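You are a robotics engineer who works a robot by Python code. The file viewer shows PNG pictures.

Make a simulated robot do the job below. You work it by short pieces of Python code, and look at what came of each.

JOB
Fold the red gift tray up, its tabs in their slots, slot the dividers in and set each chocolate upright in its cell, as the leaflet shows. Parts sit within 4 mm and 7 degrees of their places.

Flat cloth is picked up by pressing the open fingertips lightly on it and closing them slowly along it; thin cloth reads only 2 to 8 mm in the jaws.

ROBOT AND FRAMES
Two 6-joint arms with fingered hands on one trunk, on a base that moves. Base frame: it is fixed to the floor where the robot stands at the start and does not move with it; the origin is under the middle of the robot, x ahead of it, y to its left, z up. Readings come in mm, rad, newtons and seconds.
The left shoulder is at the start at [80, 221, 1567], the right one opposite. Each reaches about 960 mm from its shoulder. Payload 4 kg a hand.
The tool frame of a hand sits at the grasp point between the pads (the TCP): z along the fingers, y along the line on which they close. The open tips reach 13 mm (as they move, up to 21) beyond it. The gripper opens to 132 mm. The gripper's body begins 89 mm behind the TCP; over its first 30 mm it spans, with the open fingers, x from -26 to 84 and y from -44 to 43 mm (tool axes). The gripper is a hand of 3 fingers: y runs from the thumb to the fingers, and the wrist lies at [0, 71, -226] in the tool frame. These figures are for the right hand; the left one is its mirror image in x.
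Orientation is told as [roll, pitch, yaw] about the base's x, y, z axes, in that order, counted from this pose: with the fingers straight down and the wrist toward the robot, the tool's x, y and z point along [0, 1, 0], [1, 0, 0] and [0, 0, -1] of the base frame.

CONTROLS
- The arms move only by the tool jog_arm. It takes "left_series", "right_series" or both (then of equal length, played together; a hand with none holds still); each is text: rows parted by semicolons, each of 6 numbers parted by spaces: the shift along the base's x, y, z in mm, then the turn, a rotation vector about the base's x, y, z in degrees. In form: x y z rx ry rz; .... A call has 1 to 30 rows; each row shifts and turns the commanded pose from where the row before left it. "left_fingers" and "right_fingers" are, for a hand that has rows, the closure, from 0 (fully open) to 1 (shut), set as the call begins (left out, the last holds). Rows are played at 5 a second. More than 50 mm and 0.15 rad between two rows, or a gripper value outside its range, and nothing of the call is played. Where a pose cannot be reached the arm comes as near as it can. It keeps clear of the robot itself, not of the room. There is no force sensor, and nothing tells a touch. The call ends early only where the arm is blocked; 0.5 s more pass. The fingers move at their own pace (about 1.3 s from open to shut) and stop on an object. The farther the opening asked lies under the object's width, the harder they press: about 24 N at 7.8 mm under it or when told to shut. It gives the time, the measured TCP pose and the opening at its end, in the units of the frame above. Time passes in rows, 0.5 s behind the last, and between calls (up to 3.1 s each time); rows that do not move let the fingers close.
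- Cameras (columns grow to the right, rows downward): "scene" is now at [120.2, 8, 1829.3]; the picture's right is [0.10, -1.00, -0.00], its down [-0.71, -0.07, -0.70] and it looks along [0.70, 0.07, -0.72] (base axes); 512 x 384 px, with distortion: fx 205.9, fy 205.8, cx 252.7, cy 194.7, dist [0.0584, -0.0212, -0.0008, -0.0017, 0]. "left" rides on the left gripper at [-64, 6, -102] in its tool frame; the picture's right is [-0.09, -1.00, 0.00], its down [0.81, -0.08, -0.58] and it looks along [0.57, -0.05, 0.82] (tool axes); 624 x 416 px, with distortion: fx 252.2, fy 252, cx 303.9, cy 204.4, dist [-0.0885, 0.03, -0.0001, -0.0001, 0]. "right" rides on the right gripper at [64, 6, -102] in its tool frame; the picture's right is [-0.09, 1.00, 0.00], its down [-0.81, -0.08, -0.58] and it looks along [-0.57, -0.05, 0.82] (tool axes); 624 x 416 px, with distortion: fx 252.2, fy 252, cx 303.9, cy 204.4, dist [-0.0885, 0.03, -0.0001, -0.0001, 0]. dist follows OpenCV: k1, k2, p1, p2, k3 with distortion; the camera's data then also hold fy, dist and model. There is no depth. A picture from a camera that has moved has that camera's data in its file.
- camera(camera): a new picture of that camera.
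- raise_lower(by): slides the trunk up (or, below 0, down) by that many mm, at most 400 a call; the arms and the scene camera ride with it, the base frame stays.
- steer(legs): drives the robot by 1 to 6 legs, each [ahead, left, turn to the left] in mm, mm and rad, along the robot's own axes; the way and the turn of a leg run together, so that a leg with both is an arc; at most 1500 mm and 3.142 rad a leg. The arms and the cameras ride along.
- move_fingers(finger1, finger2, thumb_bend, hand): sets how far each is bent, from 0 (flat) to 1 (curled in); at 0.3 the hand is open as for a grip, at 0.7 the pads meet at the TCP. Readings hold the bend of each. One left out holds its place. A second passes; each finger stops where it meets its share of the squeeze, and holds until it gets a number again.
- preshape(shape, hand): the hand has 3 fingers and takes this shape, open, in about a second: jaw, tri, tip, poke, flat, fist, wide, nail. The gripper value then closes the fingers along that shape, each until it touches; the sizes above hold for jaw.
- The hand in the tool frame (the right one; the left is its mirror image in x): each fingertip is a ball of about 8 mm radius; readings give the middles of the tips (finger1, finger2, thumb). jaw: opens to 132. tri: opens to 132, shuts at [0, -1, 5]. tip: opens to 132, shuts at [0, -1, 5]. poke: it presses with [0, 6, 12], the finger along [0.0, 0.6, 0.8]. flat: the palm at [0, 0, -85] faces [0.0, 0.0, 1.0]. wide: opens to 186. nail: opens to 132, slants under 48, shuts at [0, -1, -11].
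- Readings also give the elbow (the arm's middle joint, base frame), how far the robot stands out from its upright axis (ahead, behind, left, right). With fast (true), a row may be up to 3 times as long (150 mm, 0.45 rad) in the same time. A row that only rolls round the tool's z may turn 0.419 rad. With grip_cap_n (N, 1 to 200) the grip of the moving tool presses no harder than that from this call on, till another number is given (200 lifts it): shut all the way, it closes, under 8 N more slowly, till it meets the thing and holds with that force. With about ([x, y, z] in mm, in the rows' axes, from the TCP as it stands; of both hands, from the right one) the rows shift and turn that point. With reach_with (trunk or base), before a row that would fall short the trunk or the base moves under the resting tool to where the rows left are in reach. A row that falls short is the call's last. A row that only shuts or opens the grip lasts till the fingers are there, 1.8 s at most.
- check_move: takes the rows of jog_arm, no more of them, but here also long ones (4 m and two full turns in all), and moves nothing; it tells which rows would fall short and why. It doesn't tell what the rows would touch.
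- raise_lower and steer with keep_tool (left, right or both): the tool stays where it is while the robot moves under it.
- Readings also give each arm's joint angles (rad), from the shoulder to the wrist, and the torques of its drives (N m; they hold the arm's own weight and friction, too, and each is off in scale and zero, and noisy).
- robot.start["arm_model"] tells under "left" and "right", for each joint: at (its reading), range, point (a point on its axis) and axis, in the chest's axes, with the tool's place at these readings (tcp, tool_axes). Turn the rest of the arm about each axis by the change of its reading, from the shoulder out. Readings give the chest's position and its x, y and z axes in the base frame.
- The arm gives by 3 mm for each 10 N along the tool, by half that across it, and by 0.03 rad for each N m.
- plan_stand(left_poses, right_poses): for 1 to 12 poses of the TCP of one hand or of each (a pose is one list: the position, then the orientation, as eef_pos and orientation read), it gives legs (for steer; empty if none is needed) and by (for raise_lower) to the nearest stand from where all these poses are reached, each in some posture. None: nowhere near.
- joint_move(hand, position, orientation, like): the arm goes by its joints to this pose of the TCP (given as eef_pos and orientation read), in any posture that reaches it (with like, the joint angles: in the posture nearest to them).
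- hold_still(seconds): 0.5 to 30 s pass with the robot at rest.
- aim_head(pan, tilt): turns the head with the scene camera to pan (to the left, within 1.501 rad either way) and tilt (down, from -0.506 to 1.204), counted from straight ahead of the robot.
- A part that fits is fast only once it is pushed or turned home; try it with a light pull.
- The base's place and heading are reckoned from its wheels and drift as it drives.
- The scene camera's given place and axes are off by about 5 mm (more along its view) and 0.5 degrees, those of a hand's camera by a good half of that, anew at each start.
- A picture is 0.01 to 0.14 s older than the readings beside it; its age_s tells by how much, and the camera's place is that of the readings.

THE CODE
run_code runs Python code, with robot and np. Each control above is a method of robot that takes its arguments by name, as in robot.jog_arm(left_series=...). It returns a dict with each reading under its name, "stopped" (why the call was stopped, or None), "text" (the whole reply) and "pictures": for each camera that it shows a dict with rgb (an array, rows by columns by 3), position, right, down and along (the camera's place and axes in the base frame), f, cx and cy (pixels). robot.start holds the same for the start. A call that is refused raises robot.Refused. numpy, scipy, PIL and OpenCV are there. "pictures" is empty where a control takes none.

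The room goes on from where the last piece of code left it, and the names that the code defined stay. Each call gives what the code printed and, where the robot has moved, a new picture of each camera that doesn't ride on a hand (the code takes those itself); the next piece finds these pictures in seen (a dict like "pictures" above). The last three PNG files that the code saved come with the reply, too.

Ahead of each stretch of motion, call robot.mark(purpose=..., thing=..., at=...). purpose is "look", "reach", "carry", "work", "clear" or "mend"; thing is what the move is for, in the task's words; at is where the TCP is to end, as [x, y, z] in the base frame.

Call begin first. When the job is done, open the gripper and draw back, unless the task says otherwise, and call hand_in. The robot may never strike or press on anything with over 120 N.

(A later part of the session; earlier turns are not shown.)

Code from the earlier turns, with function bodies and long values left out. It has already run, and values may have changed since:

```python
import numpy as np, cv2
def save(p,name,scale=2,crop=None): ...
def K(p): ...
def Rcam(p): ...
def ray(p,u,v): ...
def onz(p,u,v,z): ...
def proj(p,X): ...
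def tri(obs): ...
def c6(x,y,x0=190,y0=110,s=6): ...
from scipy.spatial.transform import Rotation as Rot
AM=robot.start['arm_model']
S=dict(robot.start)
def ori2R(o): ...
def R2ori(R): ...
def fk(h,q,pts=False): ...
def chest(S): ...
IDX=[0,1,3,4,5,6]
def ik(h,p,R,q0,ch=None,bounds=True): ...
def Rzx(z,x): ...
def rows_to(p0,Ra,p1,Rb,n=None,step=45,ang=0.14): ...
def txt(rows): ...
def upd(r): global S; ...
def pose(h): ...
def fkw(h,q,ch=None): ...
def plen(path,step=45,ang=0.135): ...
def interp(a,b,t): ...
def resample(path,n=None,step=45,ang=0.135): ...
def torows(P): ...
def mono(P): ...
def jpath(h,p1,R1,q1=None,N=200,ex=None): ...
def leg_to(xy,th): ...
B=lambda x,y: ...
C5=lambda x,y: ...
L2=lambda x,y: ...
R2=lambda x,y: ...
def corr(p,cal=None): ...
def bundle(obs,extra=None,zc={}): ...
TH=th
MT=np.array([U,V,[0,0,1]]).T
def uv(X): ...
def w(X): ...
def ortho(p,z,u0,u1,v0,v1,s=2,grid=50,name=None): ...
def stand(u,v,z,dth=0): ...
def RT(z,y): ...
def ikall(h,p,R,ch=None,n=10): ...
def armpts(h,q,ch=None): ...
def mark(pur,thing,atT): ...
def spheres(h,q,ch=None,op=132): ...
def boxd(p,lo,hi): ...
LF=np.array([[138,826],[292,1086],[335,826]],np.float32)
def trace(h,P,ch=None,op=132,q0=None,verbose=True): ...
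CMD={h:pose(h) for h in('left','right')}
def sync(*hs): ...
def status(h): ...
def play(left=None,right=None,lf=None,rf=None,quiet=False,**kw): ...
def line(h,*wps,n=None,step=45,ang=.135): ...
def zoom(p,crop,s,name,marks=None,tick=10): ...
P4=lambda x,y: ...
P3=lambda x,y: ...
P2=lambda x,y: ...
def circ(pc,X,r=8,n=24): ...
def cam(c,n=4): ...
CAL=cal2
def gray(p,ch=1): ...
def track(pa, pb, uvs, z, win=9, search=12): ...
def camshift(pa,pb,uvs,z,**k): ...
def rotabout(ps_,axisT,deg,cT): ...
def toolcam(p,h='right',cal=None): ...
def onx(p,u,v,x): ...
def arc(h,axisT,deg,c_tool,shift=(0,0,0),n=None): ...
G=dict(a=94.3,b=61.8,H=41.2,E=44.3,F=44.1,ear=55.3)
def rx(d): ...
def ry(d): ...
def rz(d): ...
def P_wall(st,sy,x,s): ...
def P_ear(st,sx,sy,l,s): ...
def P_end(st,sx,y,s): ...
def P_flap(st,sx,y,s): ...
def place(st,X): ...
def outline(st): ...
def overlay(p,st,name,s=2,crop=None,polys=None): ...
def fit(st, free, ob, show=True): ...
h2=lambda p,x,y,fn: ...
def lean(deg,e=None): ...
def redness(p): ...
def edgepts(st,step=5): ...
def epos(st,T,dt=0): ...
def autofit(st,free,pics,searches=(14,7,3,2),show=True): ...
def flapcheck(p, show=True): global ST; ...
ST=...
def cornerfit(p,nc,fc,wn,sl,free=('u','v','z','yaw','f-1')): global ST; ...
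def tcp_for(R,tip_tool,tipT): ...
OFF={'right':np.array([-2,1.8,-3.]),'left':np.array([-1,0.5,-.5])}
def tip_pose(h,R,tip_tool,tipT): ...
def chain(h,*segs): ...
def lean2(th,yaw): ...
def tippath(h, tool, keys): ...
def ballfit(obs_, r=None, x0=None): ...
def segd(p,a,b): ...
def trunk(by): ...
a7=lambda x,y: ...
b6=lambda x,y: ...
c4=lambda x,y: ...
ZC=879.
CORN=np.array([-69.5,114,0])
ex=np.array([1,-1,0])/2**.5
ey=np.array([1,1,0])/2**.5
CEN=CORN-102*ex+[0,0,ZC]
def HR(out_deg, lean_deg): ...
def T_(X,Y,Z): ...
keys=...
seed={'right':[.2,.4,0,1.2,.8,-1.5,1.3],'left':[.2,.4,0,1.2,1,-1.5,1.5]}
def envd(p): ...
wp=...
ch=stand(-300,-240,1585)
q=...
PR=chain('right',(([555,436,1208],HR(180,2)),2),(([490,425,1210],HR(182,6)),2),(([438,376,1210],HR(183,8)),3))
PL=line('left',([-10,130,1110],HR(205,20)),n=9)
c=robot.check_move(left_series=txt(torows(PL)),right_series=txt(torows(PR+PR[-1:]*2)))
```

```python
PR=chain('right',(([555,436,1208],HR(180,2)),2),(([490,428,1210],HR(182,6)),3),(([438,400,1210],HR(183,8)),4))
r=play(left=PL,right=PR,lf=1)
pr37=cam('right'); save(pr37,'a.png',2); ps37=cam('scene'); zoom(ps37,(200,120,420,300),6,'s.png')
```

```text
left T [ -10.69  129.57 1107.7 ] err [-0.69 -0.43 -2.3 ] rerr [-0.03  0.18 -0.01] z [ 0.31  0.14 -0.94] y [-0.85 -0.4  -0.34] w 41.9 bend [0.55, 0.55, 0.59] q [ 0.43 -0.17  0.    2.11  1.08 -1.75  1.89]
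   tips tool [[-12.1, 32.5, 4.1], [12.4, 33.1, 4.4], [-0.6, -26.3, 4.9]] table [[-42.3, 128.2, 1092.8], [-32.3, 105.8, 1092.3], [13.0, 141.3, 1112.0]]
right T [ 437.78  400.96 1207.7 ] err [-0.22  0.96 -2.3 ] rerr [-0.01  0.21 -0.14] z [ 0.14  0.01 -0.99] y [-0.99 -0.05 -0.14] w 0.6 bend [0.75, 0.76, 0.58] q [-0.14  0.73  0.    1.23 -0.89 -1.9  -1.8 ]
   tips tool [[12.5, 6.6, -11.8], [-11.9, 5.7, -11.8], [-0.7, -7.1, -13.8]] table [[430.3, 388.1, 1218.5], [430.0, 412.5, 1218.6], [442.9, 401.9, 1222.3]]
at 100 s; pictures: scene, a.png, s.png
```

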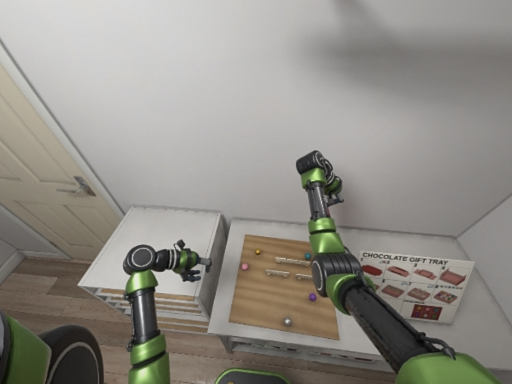

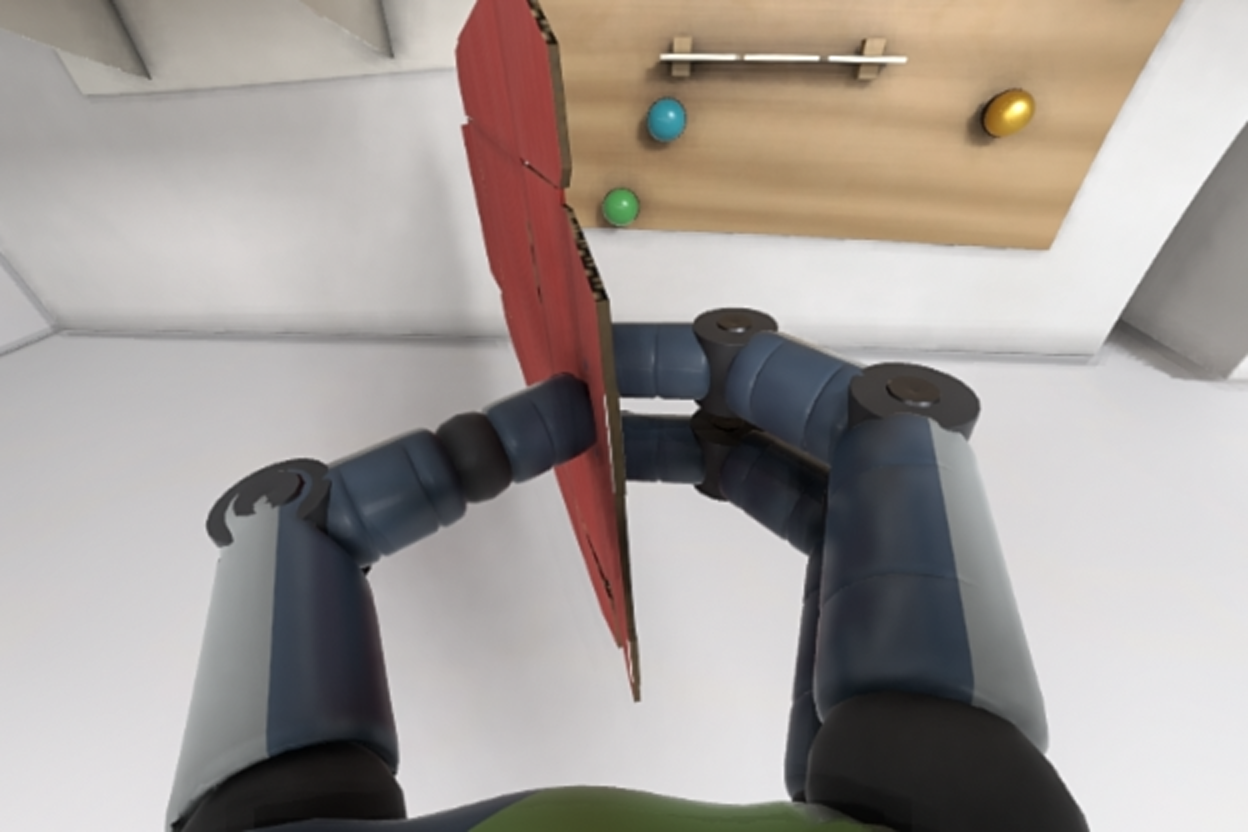

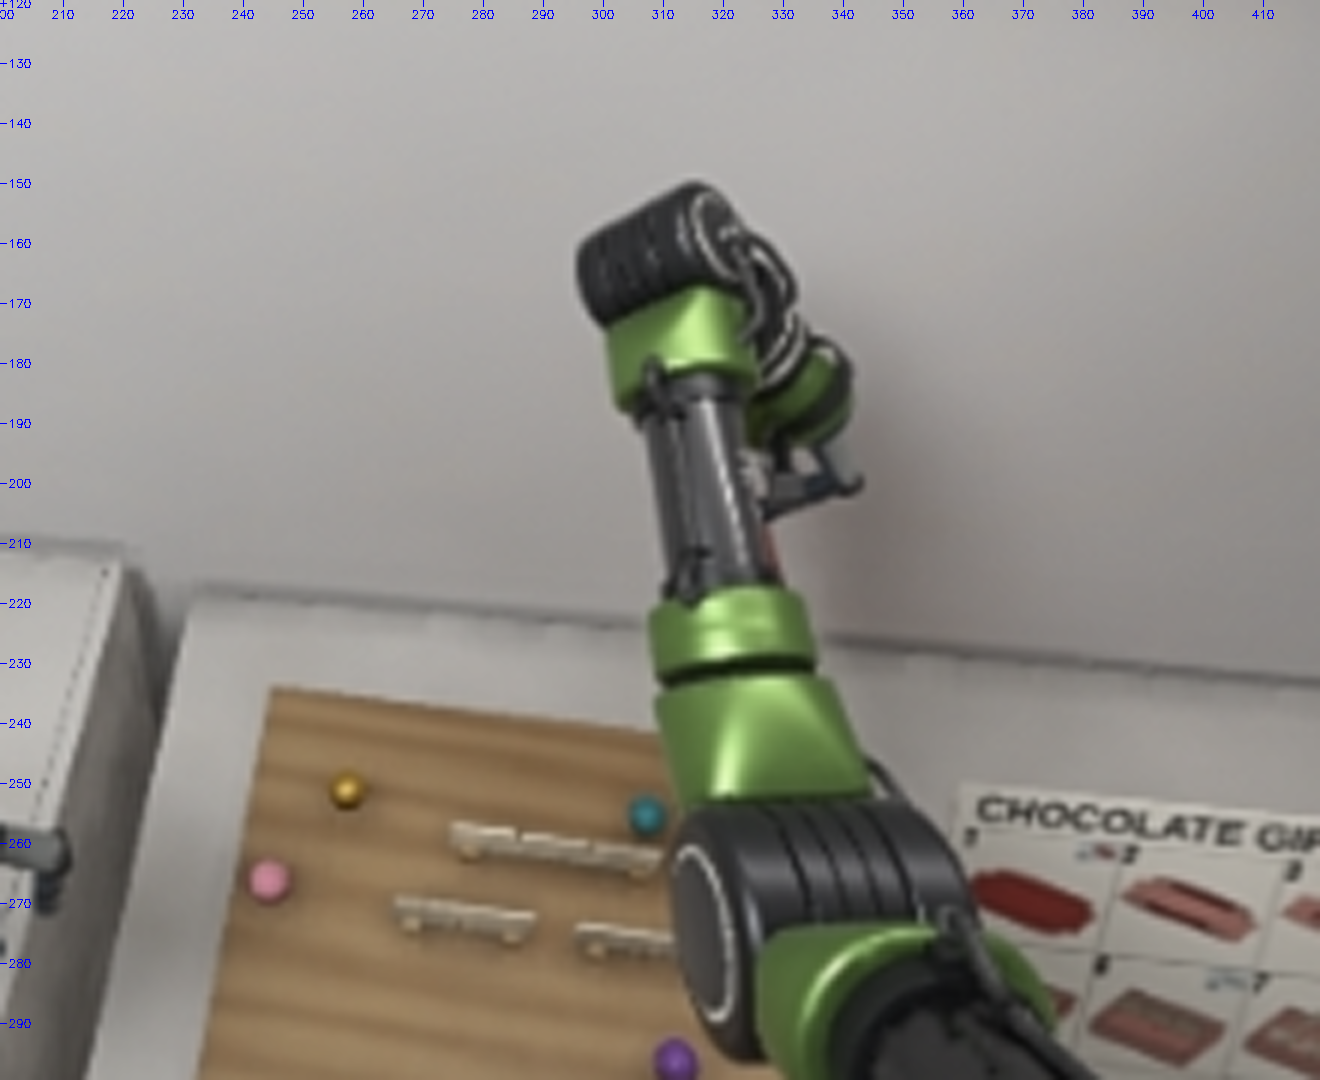

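```python
def drive(legs):
    x0=np.array(S['robot x, y, heading'],float); pre={h:pose(h) for h in CMD}
    r=upd(robot.steer(legs=legs)); x1=np.array(S['robot x, y, heading'],float)
    Q=Rot.from_euler('z',x1[2]-x0[2]).as_matrix()
    for h in CMD: CMD[h]=(Q@(CMD[h][0]-np.r_[x0[:2],0])+np.r_[x1[:2],0],Q@CMD[h][1])
    print('robot',uv(np.r_[x1[:2],0]),np.degrees(x1[2]-TH).round(2),[l for l in r['text'].split('\n') if l.split(':')[0] not in S]); status('right'); status('left'); return r
mark('carry','red gift tray',[-62,420,1208])
r=drive([leg_to(w([-290,-278,0]),TH)])
pr38=cam('right'); save(pr38,'a.png',2); ps38=cam('scene'); zoom(ps38,(150,120,420,340),5,'s.png'); pl38=cam('left'); save(pl38,'l.png',2)
```

```text
robot [-286.2  -280.05    0.  ] 0.67 []
right T [ -54.73  415.27 1206.9 ] err [ 5.14  3.85 -3.1 ] rerr [-0.02  0.32 -0.26] z [ 0.13  0.01 -0.99] y [-0.99 -0.05 -0.13] w 0.5 bend [0.76, 0.76, 0.58] q [-0.14  0.73  0.    1.23 -0.89 -1.9  -1.8 ]
   tips tool [[12.3, 6.4, -12.5], [-11.9, 5.7, -11.8], [-0.7, -7.1, -13.8]] table [[-62.1, 402.6, 1218.4], [-62.5, 426.8, 1217.8], [-49.6, 416.2, 1221.5]]
left T [-506.62  143.03 1107.8 ] err [ 0.72  2.5  -2.2 ] rerr [ 0.02 -0.05 -0.08] z [ 0.31  0.15 -0.94] y [-0.85 -0.4  -0.34] w 0.0 bend [0.71, 0.71, 0.7] q [ 0.43 -0.17  0.    2.11  1.08 -1.76  1.89]
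   tips tool [[-11.7, 4.7, 4.8], [12.1, 5.6, 5.4], [-0.4, -3.0, 2.8]] table [[-514.1, 152.5, 1101.7], [-504.6, 130.6, 1100.8], [-503.4, 145.0, 1106.2]]
at 103 s; pictures: scene, a.png, s.png, l.png
```

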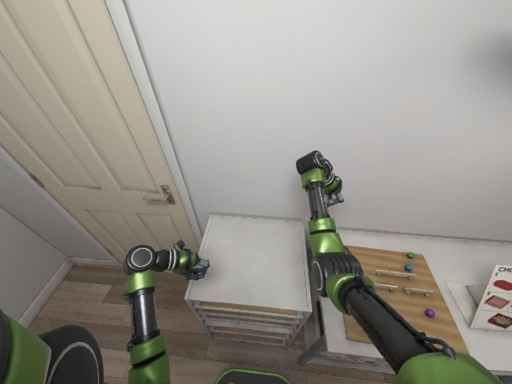

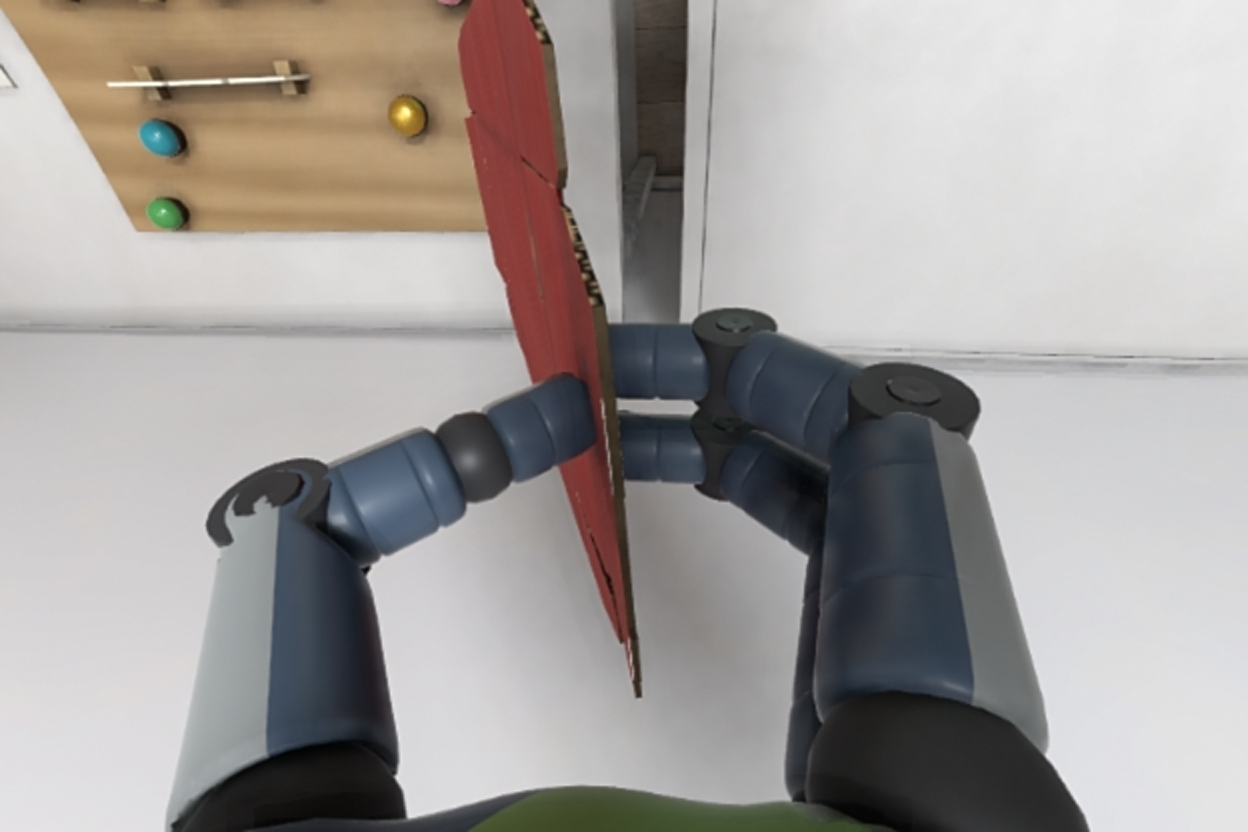

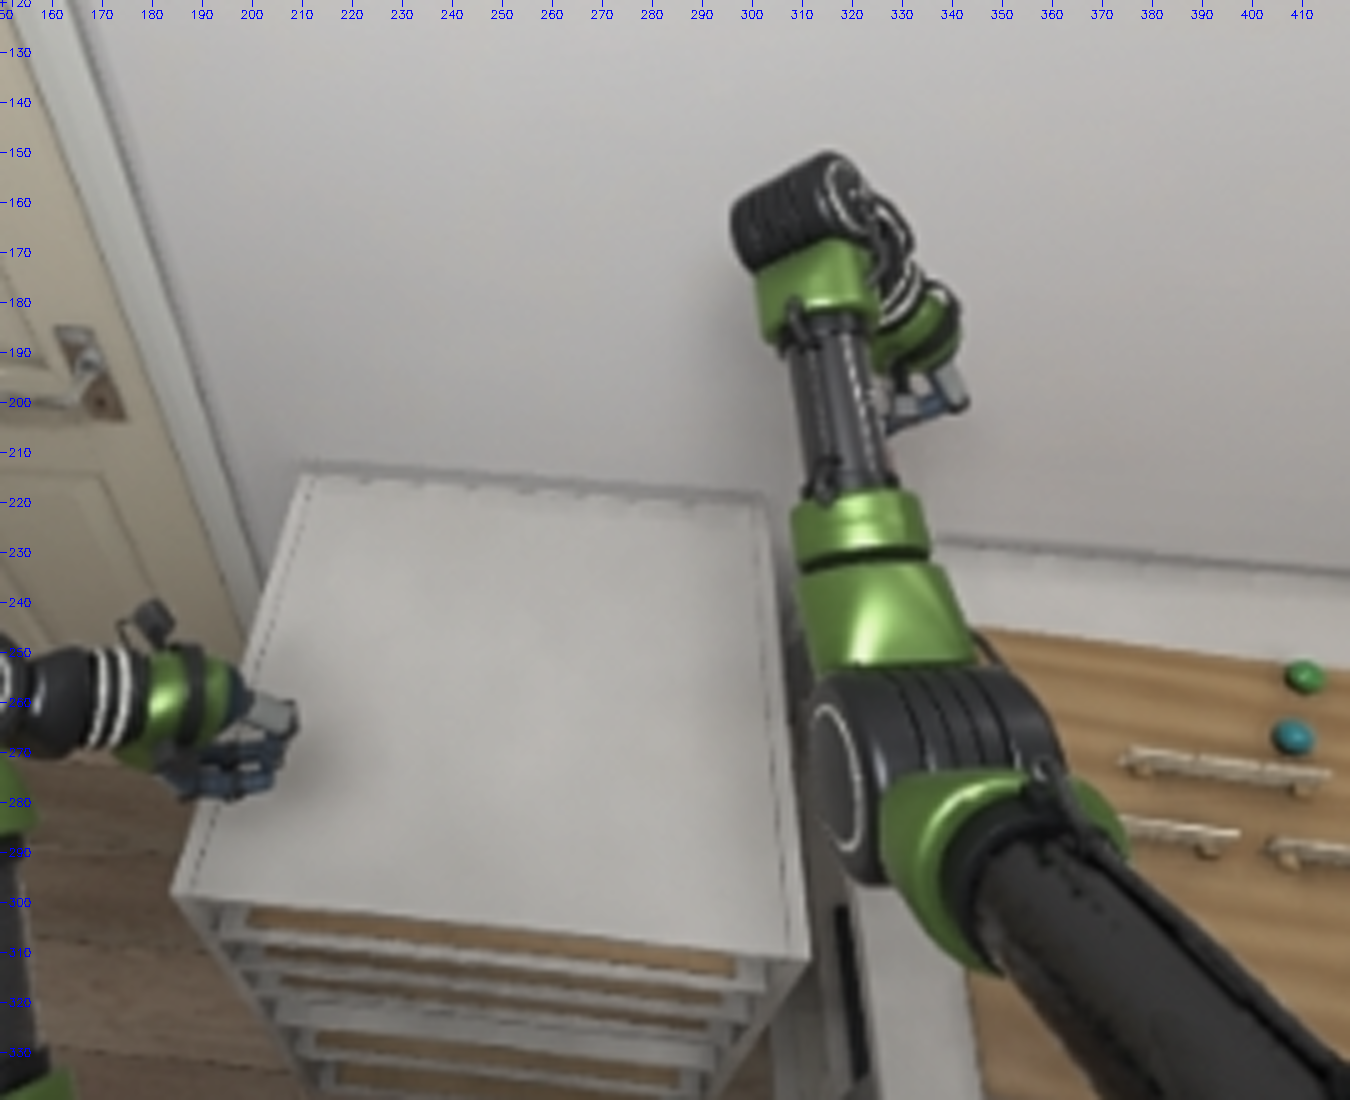

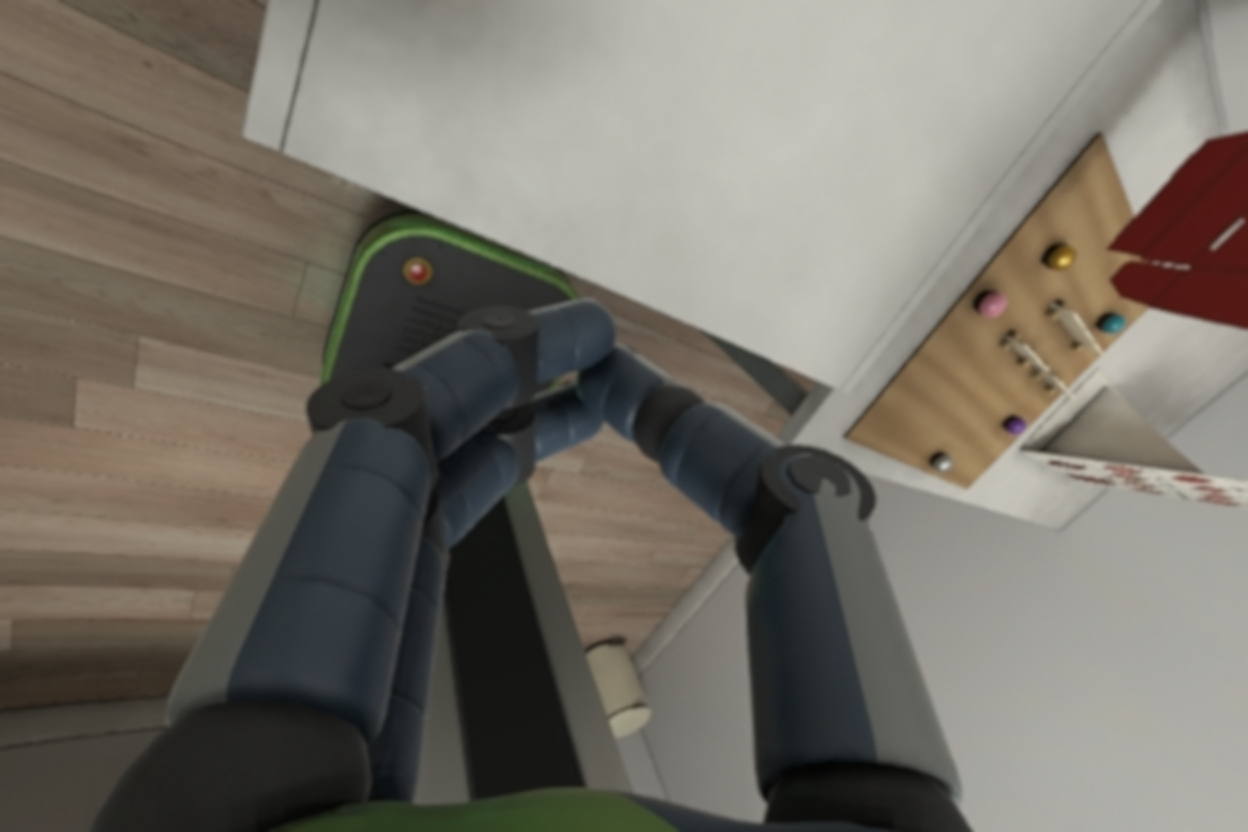

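```python
import inspect, time
print(ST, G, OFF, CAL)
status('right'); status('left')
```

```text
{'u': 696.9195551871876, 'v': 444.45088450517056, 'z': 820.2501082533528, 'yaw': -1.6714916463525584, 'f-1': 29.452263115611466} {'a': 94.3, 'b': 61.8, 'H': 41.2, 'E': 44.3, 'F': 44.1, 'ear': 55.3} {'right': array([-2. ,  1.8, -3. ]), 'left': array([-1. ,  0.5, -0.5])} {'scene': array([-0.02,  0.78, -0.29, -0.5 ,  0.07,  0.1 ]), 'left': array([ 0.8 , -1.17, -1.59,  0.17, -0.07, -0.02]), 'right': array([ 3.18,  0.25,  2.04, -0.17,  0.21, -0.11])}
right T [ -54.73  415.27 1206.9 ] err [ 5.14  3.85 -3.1 ] rerr [-0.02  0.32 -0.26] z [ 0.13  0.01 -0.99] y [-0.99 -0.05 -0.13] w 0.5 bend [0.76, 0.76, 0.58] q [-0.14  0.73  0.    1.23 -0.89 -1.9  -1.8 ]
   tips tool [[12.3, 6.4, -12.5], [-11.9, 5.7, -11.8], [-0.7, -7.1, -13.8]] table [[-62.1, 402.6, 1218.4], [-62.5, 426.8, 1217.8], [-49.6, 416.2, 1221.5]]
left T [-506.62  143.03 1107.8 ] err [ 0.72  2.5  -2.2 ] rerr [ 0.02 -0.05 -0.08] z [ 0.31  0.15 -0.94] y [-0.85 -0.4  -0.34] w 0.0 bend [0.71, 0.71, 0.7] q [ 0.43 -0.17  0.    2.11  1.08 -1.76  1.89]
   tips tool [[-11.7, 4.7, 4.8], [12.1, 5.6, 5.4], [-0.4, -3.0, 2.8]] table [[-514.1, 152.5, 1101.7], [-504.6, 130.6, 1100.8], [-503.4, 145.0, 1106.2]]
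at 103 s; pictures: none, as the robot has not moved
```

```python
ps=cam('scene',4); pl=cam('left',4); pr=cam('right',4)
zoom(ps,(0,0,512,384),2,'a.png',tick=50); zoom(pl,(0,0,624,416),2,'b.png',tick=50); zoom(pr,(0,0,624,416),2,'c.png',tick=50)
print(S)
```

```text
{'stopped': None, 'text': 'clock: 103.1\nleft_eef_pos: [193.7, 366.9, 1107.8]\nleft_orientation: [0.0, 0.35, 3.073]\nleft_grip_width: 0.0\nleft_shape: jaw\nleft_bend: [0.71, 0.71, 0.7]\nleft_fingertips: [[-11.7, 4.7, 4.8], [12.1, 5.6, 5.4], [-0.4, -3.0, 2.8]]\nleft_joint angles: [0.433, -0.168, 0.0, 2.107, 1.08, -1.756, 1.89]\nleft_joint torques: [0.68, 9.14, -0.91, 6.21, 0.72, 0.18, -0.07]\nleft_elbow: [26.0, 45.9, 1206.7]\nright_eef_pos: [720.9, 386.3, 1206.9]\nright_orientation: [0.0, 0.134, 2.686]\nright_grip_width: 0.5\nright_shape: nail\nright_bend: [0.76, 0.76, 0.58]\nright_fingertips: [[12.3, 6.4, -12.5], [-11.9, 5.7, -11.8], [-0.7, -7.1, -13.8]]\nright_joint angles: [-0.145, 0.726, 0.0, 1.232, -0.894, -1.901, -1.798]\nright_joint torques: [-0.92, 21.53, -1.23, 4.67, -0.78, 0.19, -0.09]\nright_elbow: [514.8, 118.0, 1328.7]\ntrunk travel left (down, up): [-837.0, 3.0]\nrobot x, y, heading: [181.7, -110.0, 1.077]\nstands out: [734.0, 290.0, 410.0, 304.0]\nchest position: [187.6, -104.7, 1586.1]\nchest axes: [[0.4754, 0.8798, -0.0026], [-0.8798, 0.4754, 0.0012], [0.0023, 0.0017, 1.0]]\nhead pan, tilt: [0.094, 0.792]', 'clock': 103.1, 'left_eef_pos': [193.7, 366.9, 1107.8], 'left_orientation': [0.0, 0.35, 3.073], 'left_grip_width': 0.0, 'left_shape': 'jaw', 'left_bend': [0.71, 0.71, 0.7], 'left_fingertips': [[-11.7, 4.7, 4.8], [12.1, 5.6, 5.4], [-0.4, -3.0, 2.8]], 'left_joint angles': [0.433, -0.168, 0.0, 2.107, 1.08, -1.756, 1.89], 'left_joint torques': [0.68, 9.14, -0.91, 6.21, 0.72, 0.18, -0.07], 'left_elbow':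 [26.0, 45.9, 1206.7], 'right_eef_pos': [720.9, 386.3, 1206.9], 'right_orientation': [0.0, 0.134, 2.686], 'right_grip_width': 0.5, 'right_shape': 'nail', 'right_bend': [0.76, 0.76, 0.58], 'right_fingertips': [[12.3, 6.4, -12.5], [-11.9, 5.7, -11.8], [-0.7, -7.1, -13.8]], 'right_joint angles': [-0.145, 0.726, 0.0, 1.232, -0.894, -1.901, -1.798], 'right_joint torques': [-0.92, 21.53, -1.23, 4.67, -0.78, 0.19, -0.09], 'right_elbow': [514.8, 118.0, 1328.7], 'trunk travel left (down, up)': [-837.0, 3.0], 'robot x, y, heading': [181.7, -110.0, 1.077], 'stands out': [734.0, 290.0, 410.0, 304.0], 'chest position': [187.6, -104.7, 1586.1], 'chest axes': [[0.4754, 0.8798, -0.0026], [-0.8798, 0.4754, 0.0012], [0.0023, 0.0017, 1.0]], 'head pan, tilt': [0.094, 0.792]}
at 103 s; pictures: a.png, b.png, c.png
```

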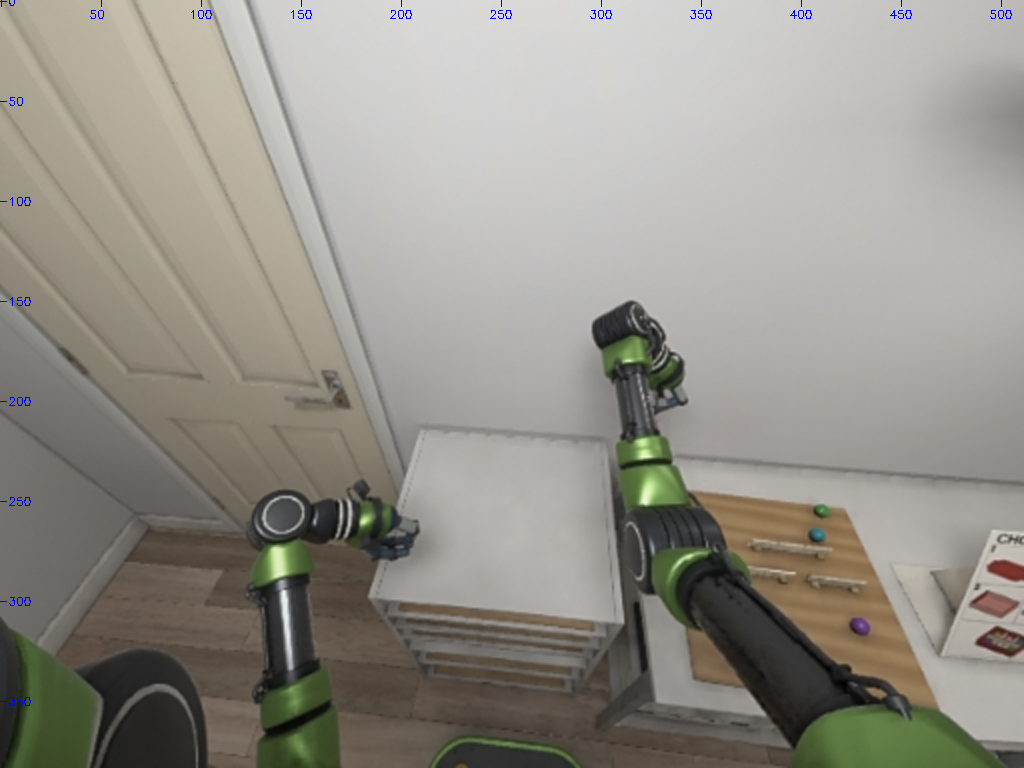

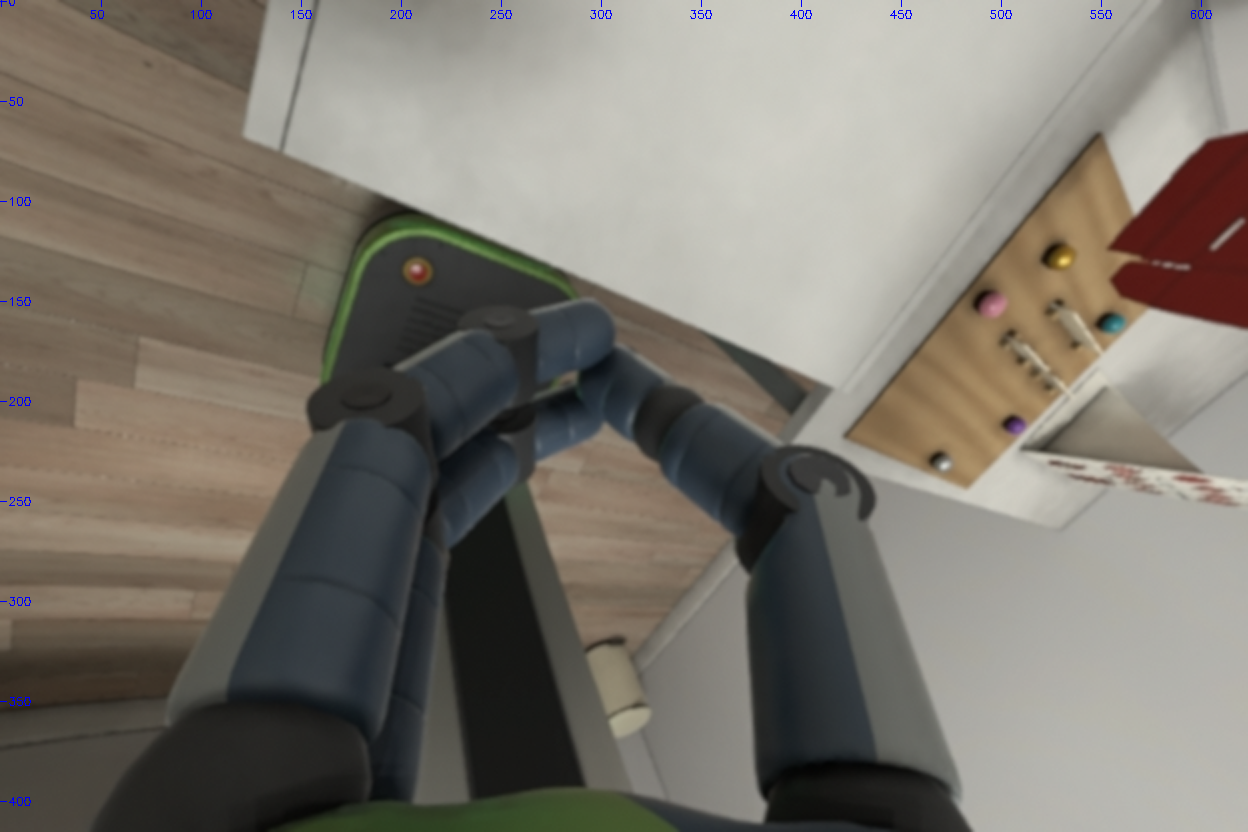

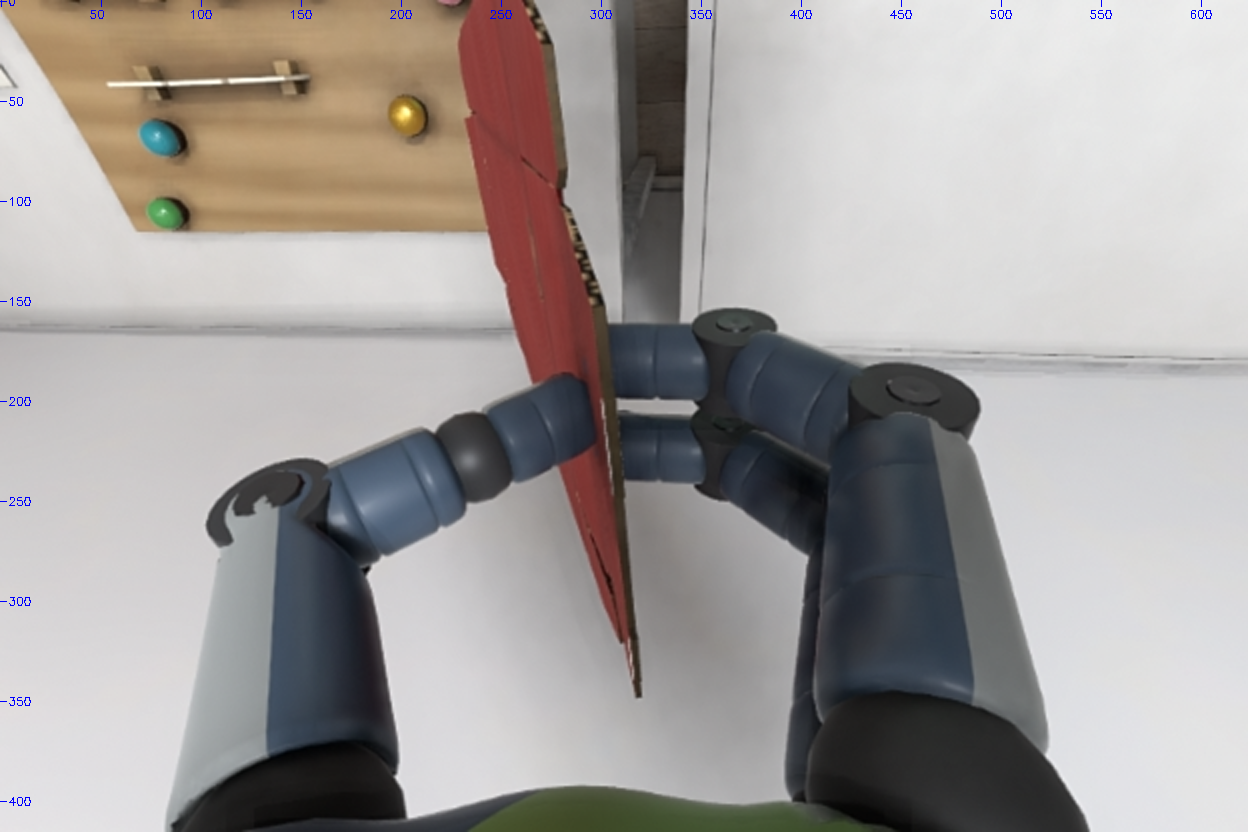

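```python
zoom(ps,(285,285,335,335),14,'a.png'); zoom(pl,(390,165,450,225),12,'b.png')
ortho(pr,879,-300,100,200,620,2,50,'c.png');
```

```text
at 103 s; pictures: a.png, b.png, c.png
```

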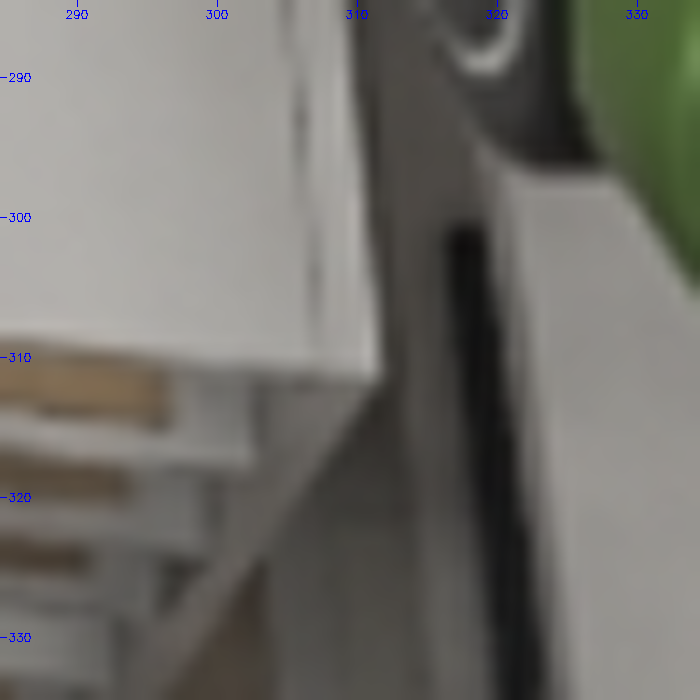

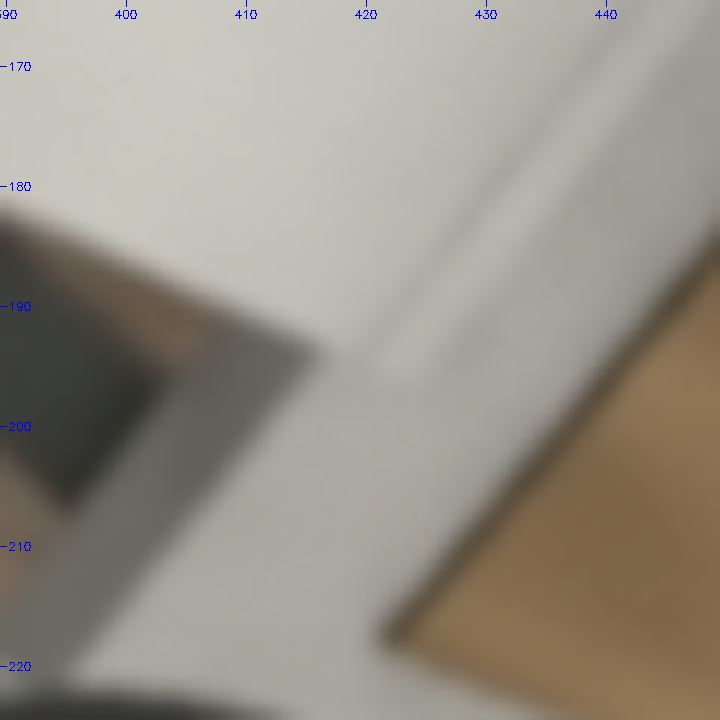

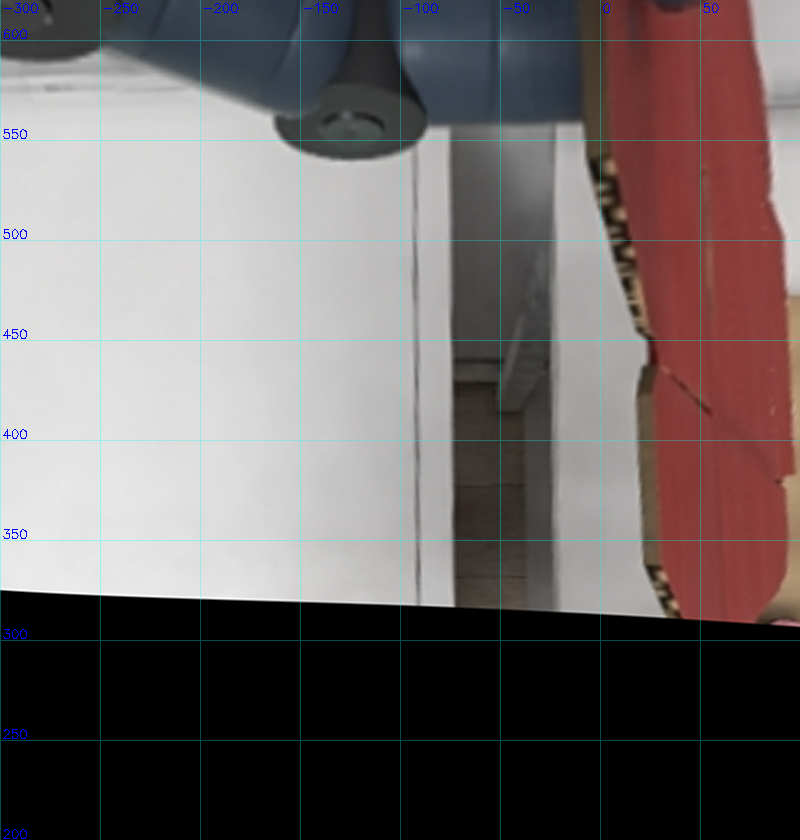

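```python
X,e=tri([(corr(ps),311.7,311.6),(corr(pl),423.5,197.2)]); print(uv(X),e)
for z in (876,879,882): print(z,uv(onz(corr(ps),311.7,311.6,z)),uv(onz(corr(pl),423.5,197.2,z)))
X,e=tri([(corr(ps),185.3,298.8),(corr(pl),121.3,67.5)]); print('front-left',uv(X),e)
print(ZC,CORN,CEN,AM['right']['range'])
# board corner near left
print(uv(onz(corr(pl),421.3,218,825.5)),uv(onz(corr(ps),346.5,339.5,825.5)))
```

```text
[-73.66 118.93 876.41] [0.0, 0.0]
876 [-73.57 119.04 876.  ] [-73.03 118.84 876.  ]
879 [-74.25 118.18 879.  ] [-77.61 119.46 879.  ]
882 [-74.92 117.32 882.  ] [-82.19 120.08 882.  ]
front-left [-620.83  115.1   870.  ] [2.8, 2.8]
879.0 [-69.5 114.    0. ] [-141.62  186.12  879.  ] [[-1.8675, 1.8675], [-1.15192, 2.16421], [0.0, 0.0], [0.03491, 2.56563], [-2.86234, 2.86234], [-2.00713, 2.00713], [-3.00197, 3.00197]]
[ 57.59  54.67 825.5 ] [ 66.71  48.21 825.5 ]
at 103 s; pictures: none, as the robot has not moved
```

```python
ZC=877.; CORN=np.array([-73.5,117.5,0]); CEN=CORN-102*ex+[0,0,ZC]; print(CEN)
print('final crease centre',T_(-138.6,0,0), 'pinch',T_(-140,-15,0))
sync('right'); CMD['right']=(CMD['right'][0]-MT@np.array([-2,1.5,-3.]),CMD['right'][1])
wps=[((-112,420,1165),HR(183,12)),((-207,390,1117),HR(183,12)),((-255,355,1064),HR(178,8)),((-272,320,1010),HR(168,4)),((-268,295,960),HR(155,0)),((-255,277,890),HR(138,0))]
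P=line('right',*wps,step=25)
print(len(P))
for z in (1585,1540,1500,1460):
    print(z); Q=trace('right',P,stand(-286,-280,z,.67),op=10)
    print('  q4',Q[:,3].round(2)); print('  q6',Q[:,5].round(2))
```

```text
[-145.62  189.62  877.  ]
final crease centre [-243.63  287.63  877.  ] pinch [-255.23  278.01  877.  ]
20
1585
right ikerr 19.2 maxdq 0.31 q6 -1.88 -1.61 q7 -1.79 -0.33 {'leaflet': (641, 'finger', 0), 'table': (242, 'finger', 19), 'cab': (8, 'finger', 19), 'wall': (122, 'fore', 3), 'div': (424, 'finger', 0)}
  q4 [1.19 1.13 1.06 0.97 0.94 0.92 0.88 0.83 0.79 0.76 0.72 0.68 0.65 0.62 0.59 0.56 0.53 0.21 0.21 0.21]
  q6 [-1.88 -1.87 -1.86 -1.84 -1.85 -1.86 -1.87 -1.87 -1.87 -1.88 -1.88 -1.87 -1.88 -1.87 -1.86 -1.84 -1.81 -1.66 -1.64 -1.61]
1540
right ikerr 1.6 maxdq 0.19 q6 -2.01 -1.8 q7 -1.87 -0.38 {'leaflet': (641, 'finger', 0), 'table': (245, 'finger', 19), 'cab': (-1, 'finger', 19), 'wall': (122, 'fore', 3), 'div': (424, 'finger', 0)}
  q4 [1.25 1.2  1.14 1.06 1.04 1.02 1.   0.96 0.93 0.91 0.89 0.87 0.86 0.84 0.82 0.82 0.82 0.73 0.61 0.42]
  q6 [-1.94 -1.93 -1.92 -1.91 -1.92 -1.93 -1.94 -1.95 -1.96 -1.97 -1.98 -1.99 -2.   -2.01 -2.01 -2.01 -2.   -1.96 -1.9  -1.8 ]
1500
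right ikerr 27.8 maxdq 0.12 q6 -2.01 -1.96 q7 -1.95 -0.44 {'leaflet': (641, 'finger', 0), 'table': (245, 'finger', 19), 'cab': (-3, 'finger', 19), 'wall': (122, 'fore', 3), 'div': (424, 'finger', 0)}
  q4 [1.28 1.24 1.19 1.12 1.11 1.09 1.07 1.04 1.   0.97 0.93 0.89 0.84 0.79 0.76 0.75 0.76 0.73 0.73 0.73]
  q6 [-1.99 -1.98 -1.97 -1.96 -1.97 -1.99 -2.   -2.01 -2.01 -2.01 -2.01 -2.01 -2.01 -2.01 -2.01 -2.01 -2.01 -2.01 -2.01 -2.01]
1460
right ikerr 51.5 maxdq 0.14 q6 -2.01 -2.01 q7 -2.01 -0.45 {'leaflet': (639, 'finger', 0), 'table': (246, 'finger', 19), 'cab': (-8, 'finger', 19), 'wall': (122, 'fore', 3), 'div': (421, 'finger', 0)}
  q4 [1.29 1.26 1.22 1.16 1.15 1.13 1.11 1.07 1.03 1.   0.94 0.87 0.76 0.62 0.55 0.53 0.56 0.55 0.57 0.6 ]
  q6 [-2.01 -2.01 -2.01 -2.01 -2.01 -2.01 -2.01 -2.01 -2.01 -2.01 -2.01 -2.01 -2.01 -2.01 -2.01 -2.01 -2.01 -2.01 -2.01 -2.01]
at 103 s; pictures: none, as the robot has not moved
```

```python
yaw=np.radians(-42); ex=np.array([np.cos(yaw),np.sin(yaw),0]); ey=np.array([-np.sin(yaw),np.cos(yaw),0]); CEN=CORN-102*ex+[0,0,ZC]
print(T_(-140,-15,0))
wps=[((-146,412,1137),HR(183,10)),((-200,390,1104),HR(183,10)),((-250,355,1062),HR(178,7)),((-278,320,1012),HR(168,3)),((-272,290,966),HR(153,0)),((-261,268,944),HR(138,0))]
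P=line('right',*wps,step=20,ang=.07); print(len(P))
Q=trace('right',P,op=10); print(Q[:,3].round(2),Q[:,5].round(2))
c=robot.check_move(right_series=txt(torows(P))); print(c['text'][:600])
print([armpts('right',Q[i]) for i in (10,-1)], armpts('left',np.array(S['left_joint angles'])))
```

```text
[-263.38  268.28  877.  ]
25
right ikerr 0.0 maxdq 0.08 q6 -1.92 -1.84 q7 -1.8 -0.39 {'leaflet': (641, 'finger', 0), 'table': (268, 'finger', 24), 'cab': (53, 'finger', 24), 'wall': (127, 'fore', 0), 'div': (424, 'finger', 0)}
[1.21 1.18 1.14 1.1  1.04 0.99 0.92 0.9  0.88 0.84 0.82 0.8  0.77 0.74 0.72 0.69 0.66 0.64 0.63 0.63 0.62 0.62 0.62 0.62 0.63] [-1.89 -1.89 -1.88 -1.87 -1.87 -1.86 -1.84 -1.85 -1.85 -1.85 -1.86 -1.87 -1.88 -1.88 -1.89 -1.89 -1.88 -1.88 -1.88 -1.88 -1.88 -1.89 -1.9  -1.91 -1.92]
every row is in reach
right fingertips at the last pose, as now bent (base frame): [[451.0, 363.0, 953.0], [474.0, 371.0, 953.0], [467.0, 355.0, 955.0]]
[[array([ -63.45, -196.44, 1586.04]), array([-178.55,   65.92, 1341.17]), array([-315.85,  379.6 , 1307.14])], [array([ -63.45, -196.44, 1586.04]), array([-175.32,   32.25, 1308.15]), array([-313.51,  315.27, 1169.55])]] [array([-505.14, -200.88, 1586.57]), array([-494.75, -223.18, 1210.45]), array([-637.37,   77.25, 1298.67])]
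at 103 s; pictures: scene
```

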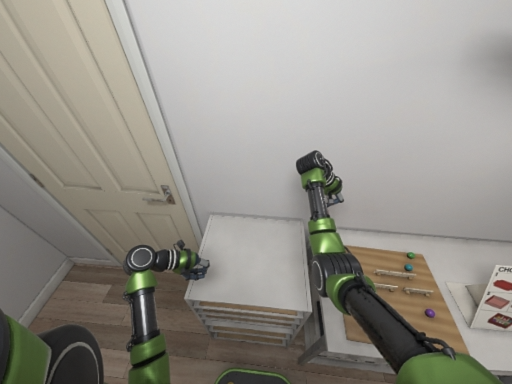

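```python
mark('carry','red gift tray blank',(-262,268,890))
play(right=P)
ps=cam('scene',4); pl=cam('left',4); pr=cam('right',4)
zoom(ps,(200,220,400,370),5,'a.png',tick=20); zoom(pl,(312,0,624,260),3,'b.png',tick=50); zoom(pr,(0,0,624,416),2,'c.png',tick=50)
```

```text
right T [-266.83  268.18  941.3 ] err [-5.83  0.18 -2.7 ] rerr [-0.38 -0.43  0.22] z [ 0.01 -0.01 -1.  ] y [-0.75  0.67 -0.01] w 0.1 bend [0.75, 0.75, 0.59] q [-0.46  0.64  0.    0.62 -0.26 -1.92 -0.38]
   tips tool [[12.6, 7.1, -11.8], [-12.4, 6.6, -10.8], [-0.7, -7.1, -13.8]] table [[-280.6, 263.6, 953.0], [-263.6, 281.9, 952.0], [-261.2, 264.1, 955.2]]
at 109 s; pictures: scene, a.png, b.png, c.png
```

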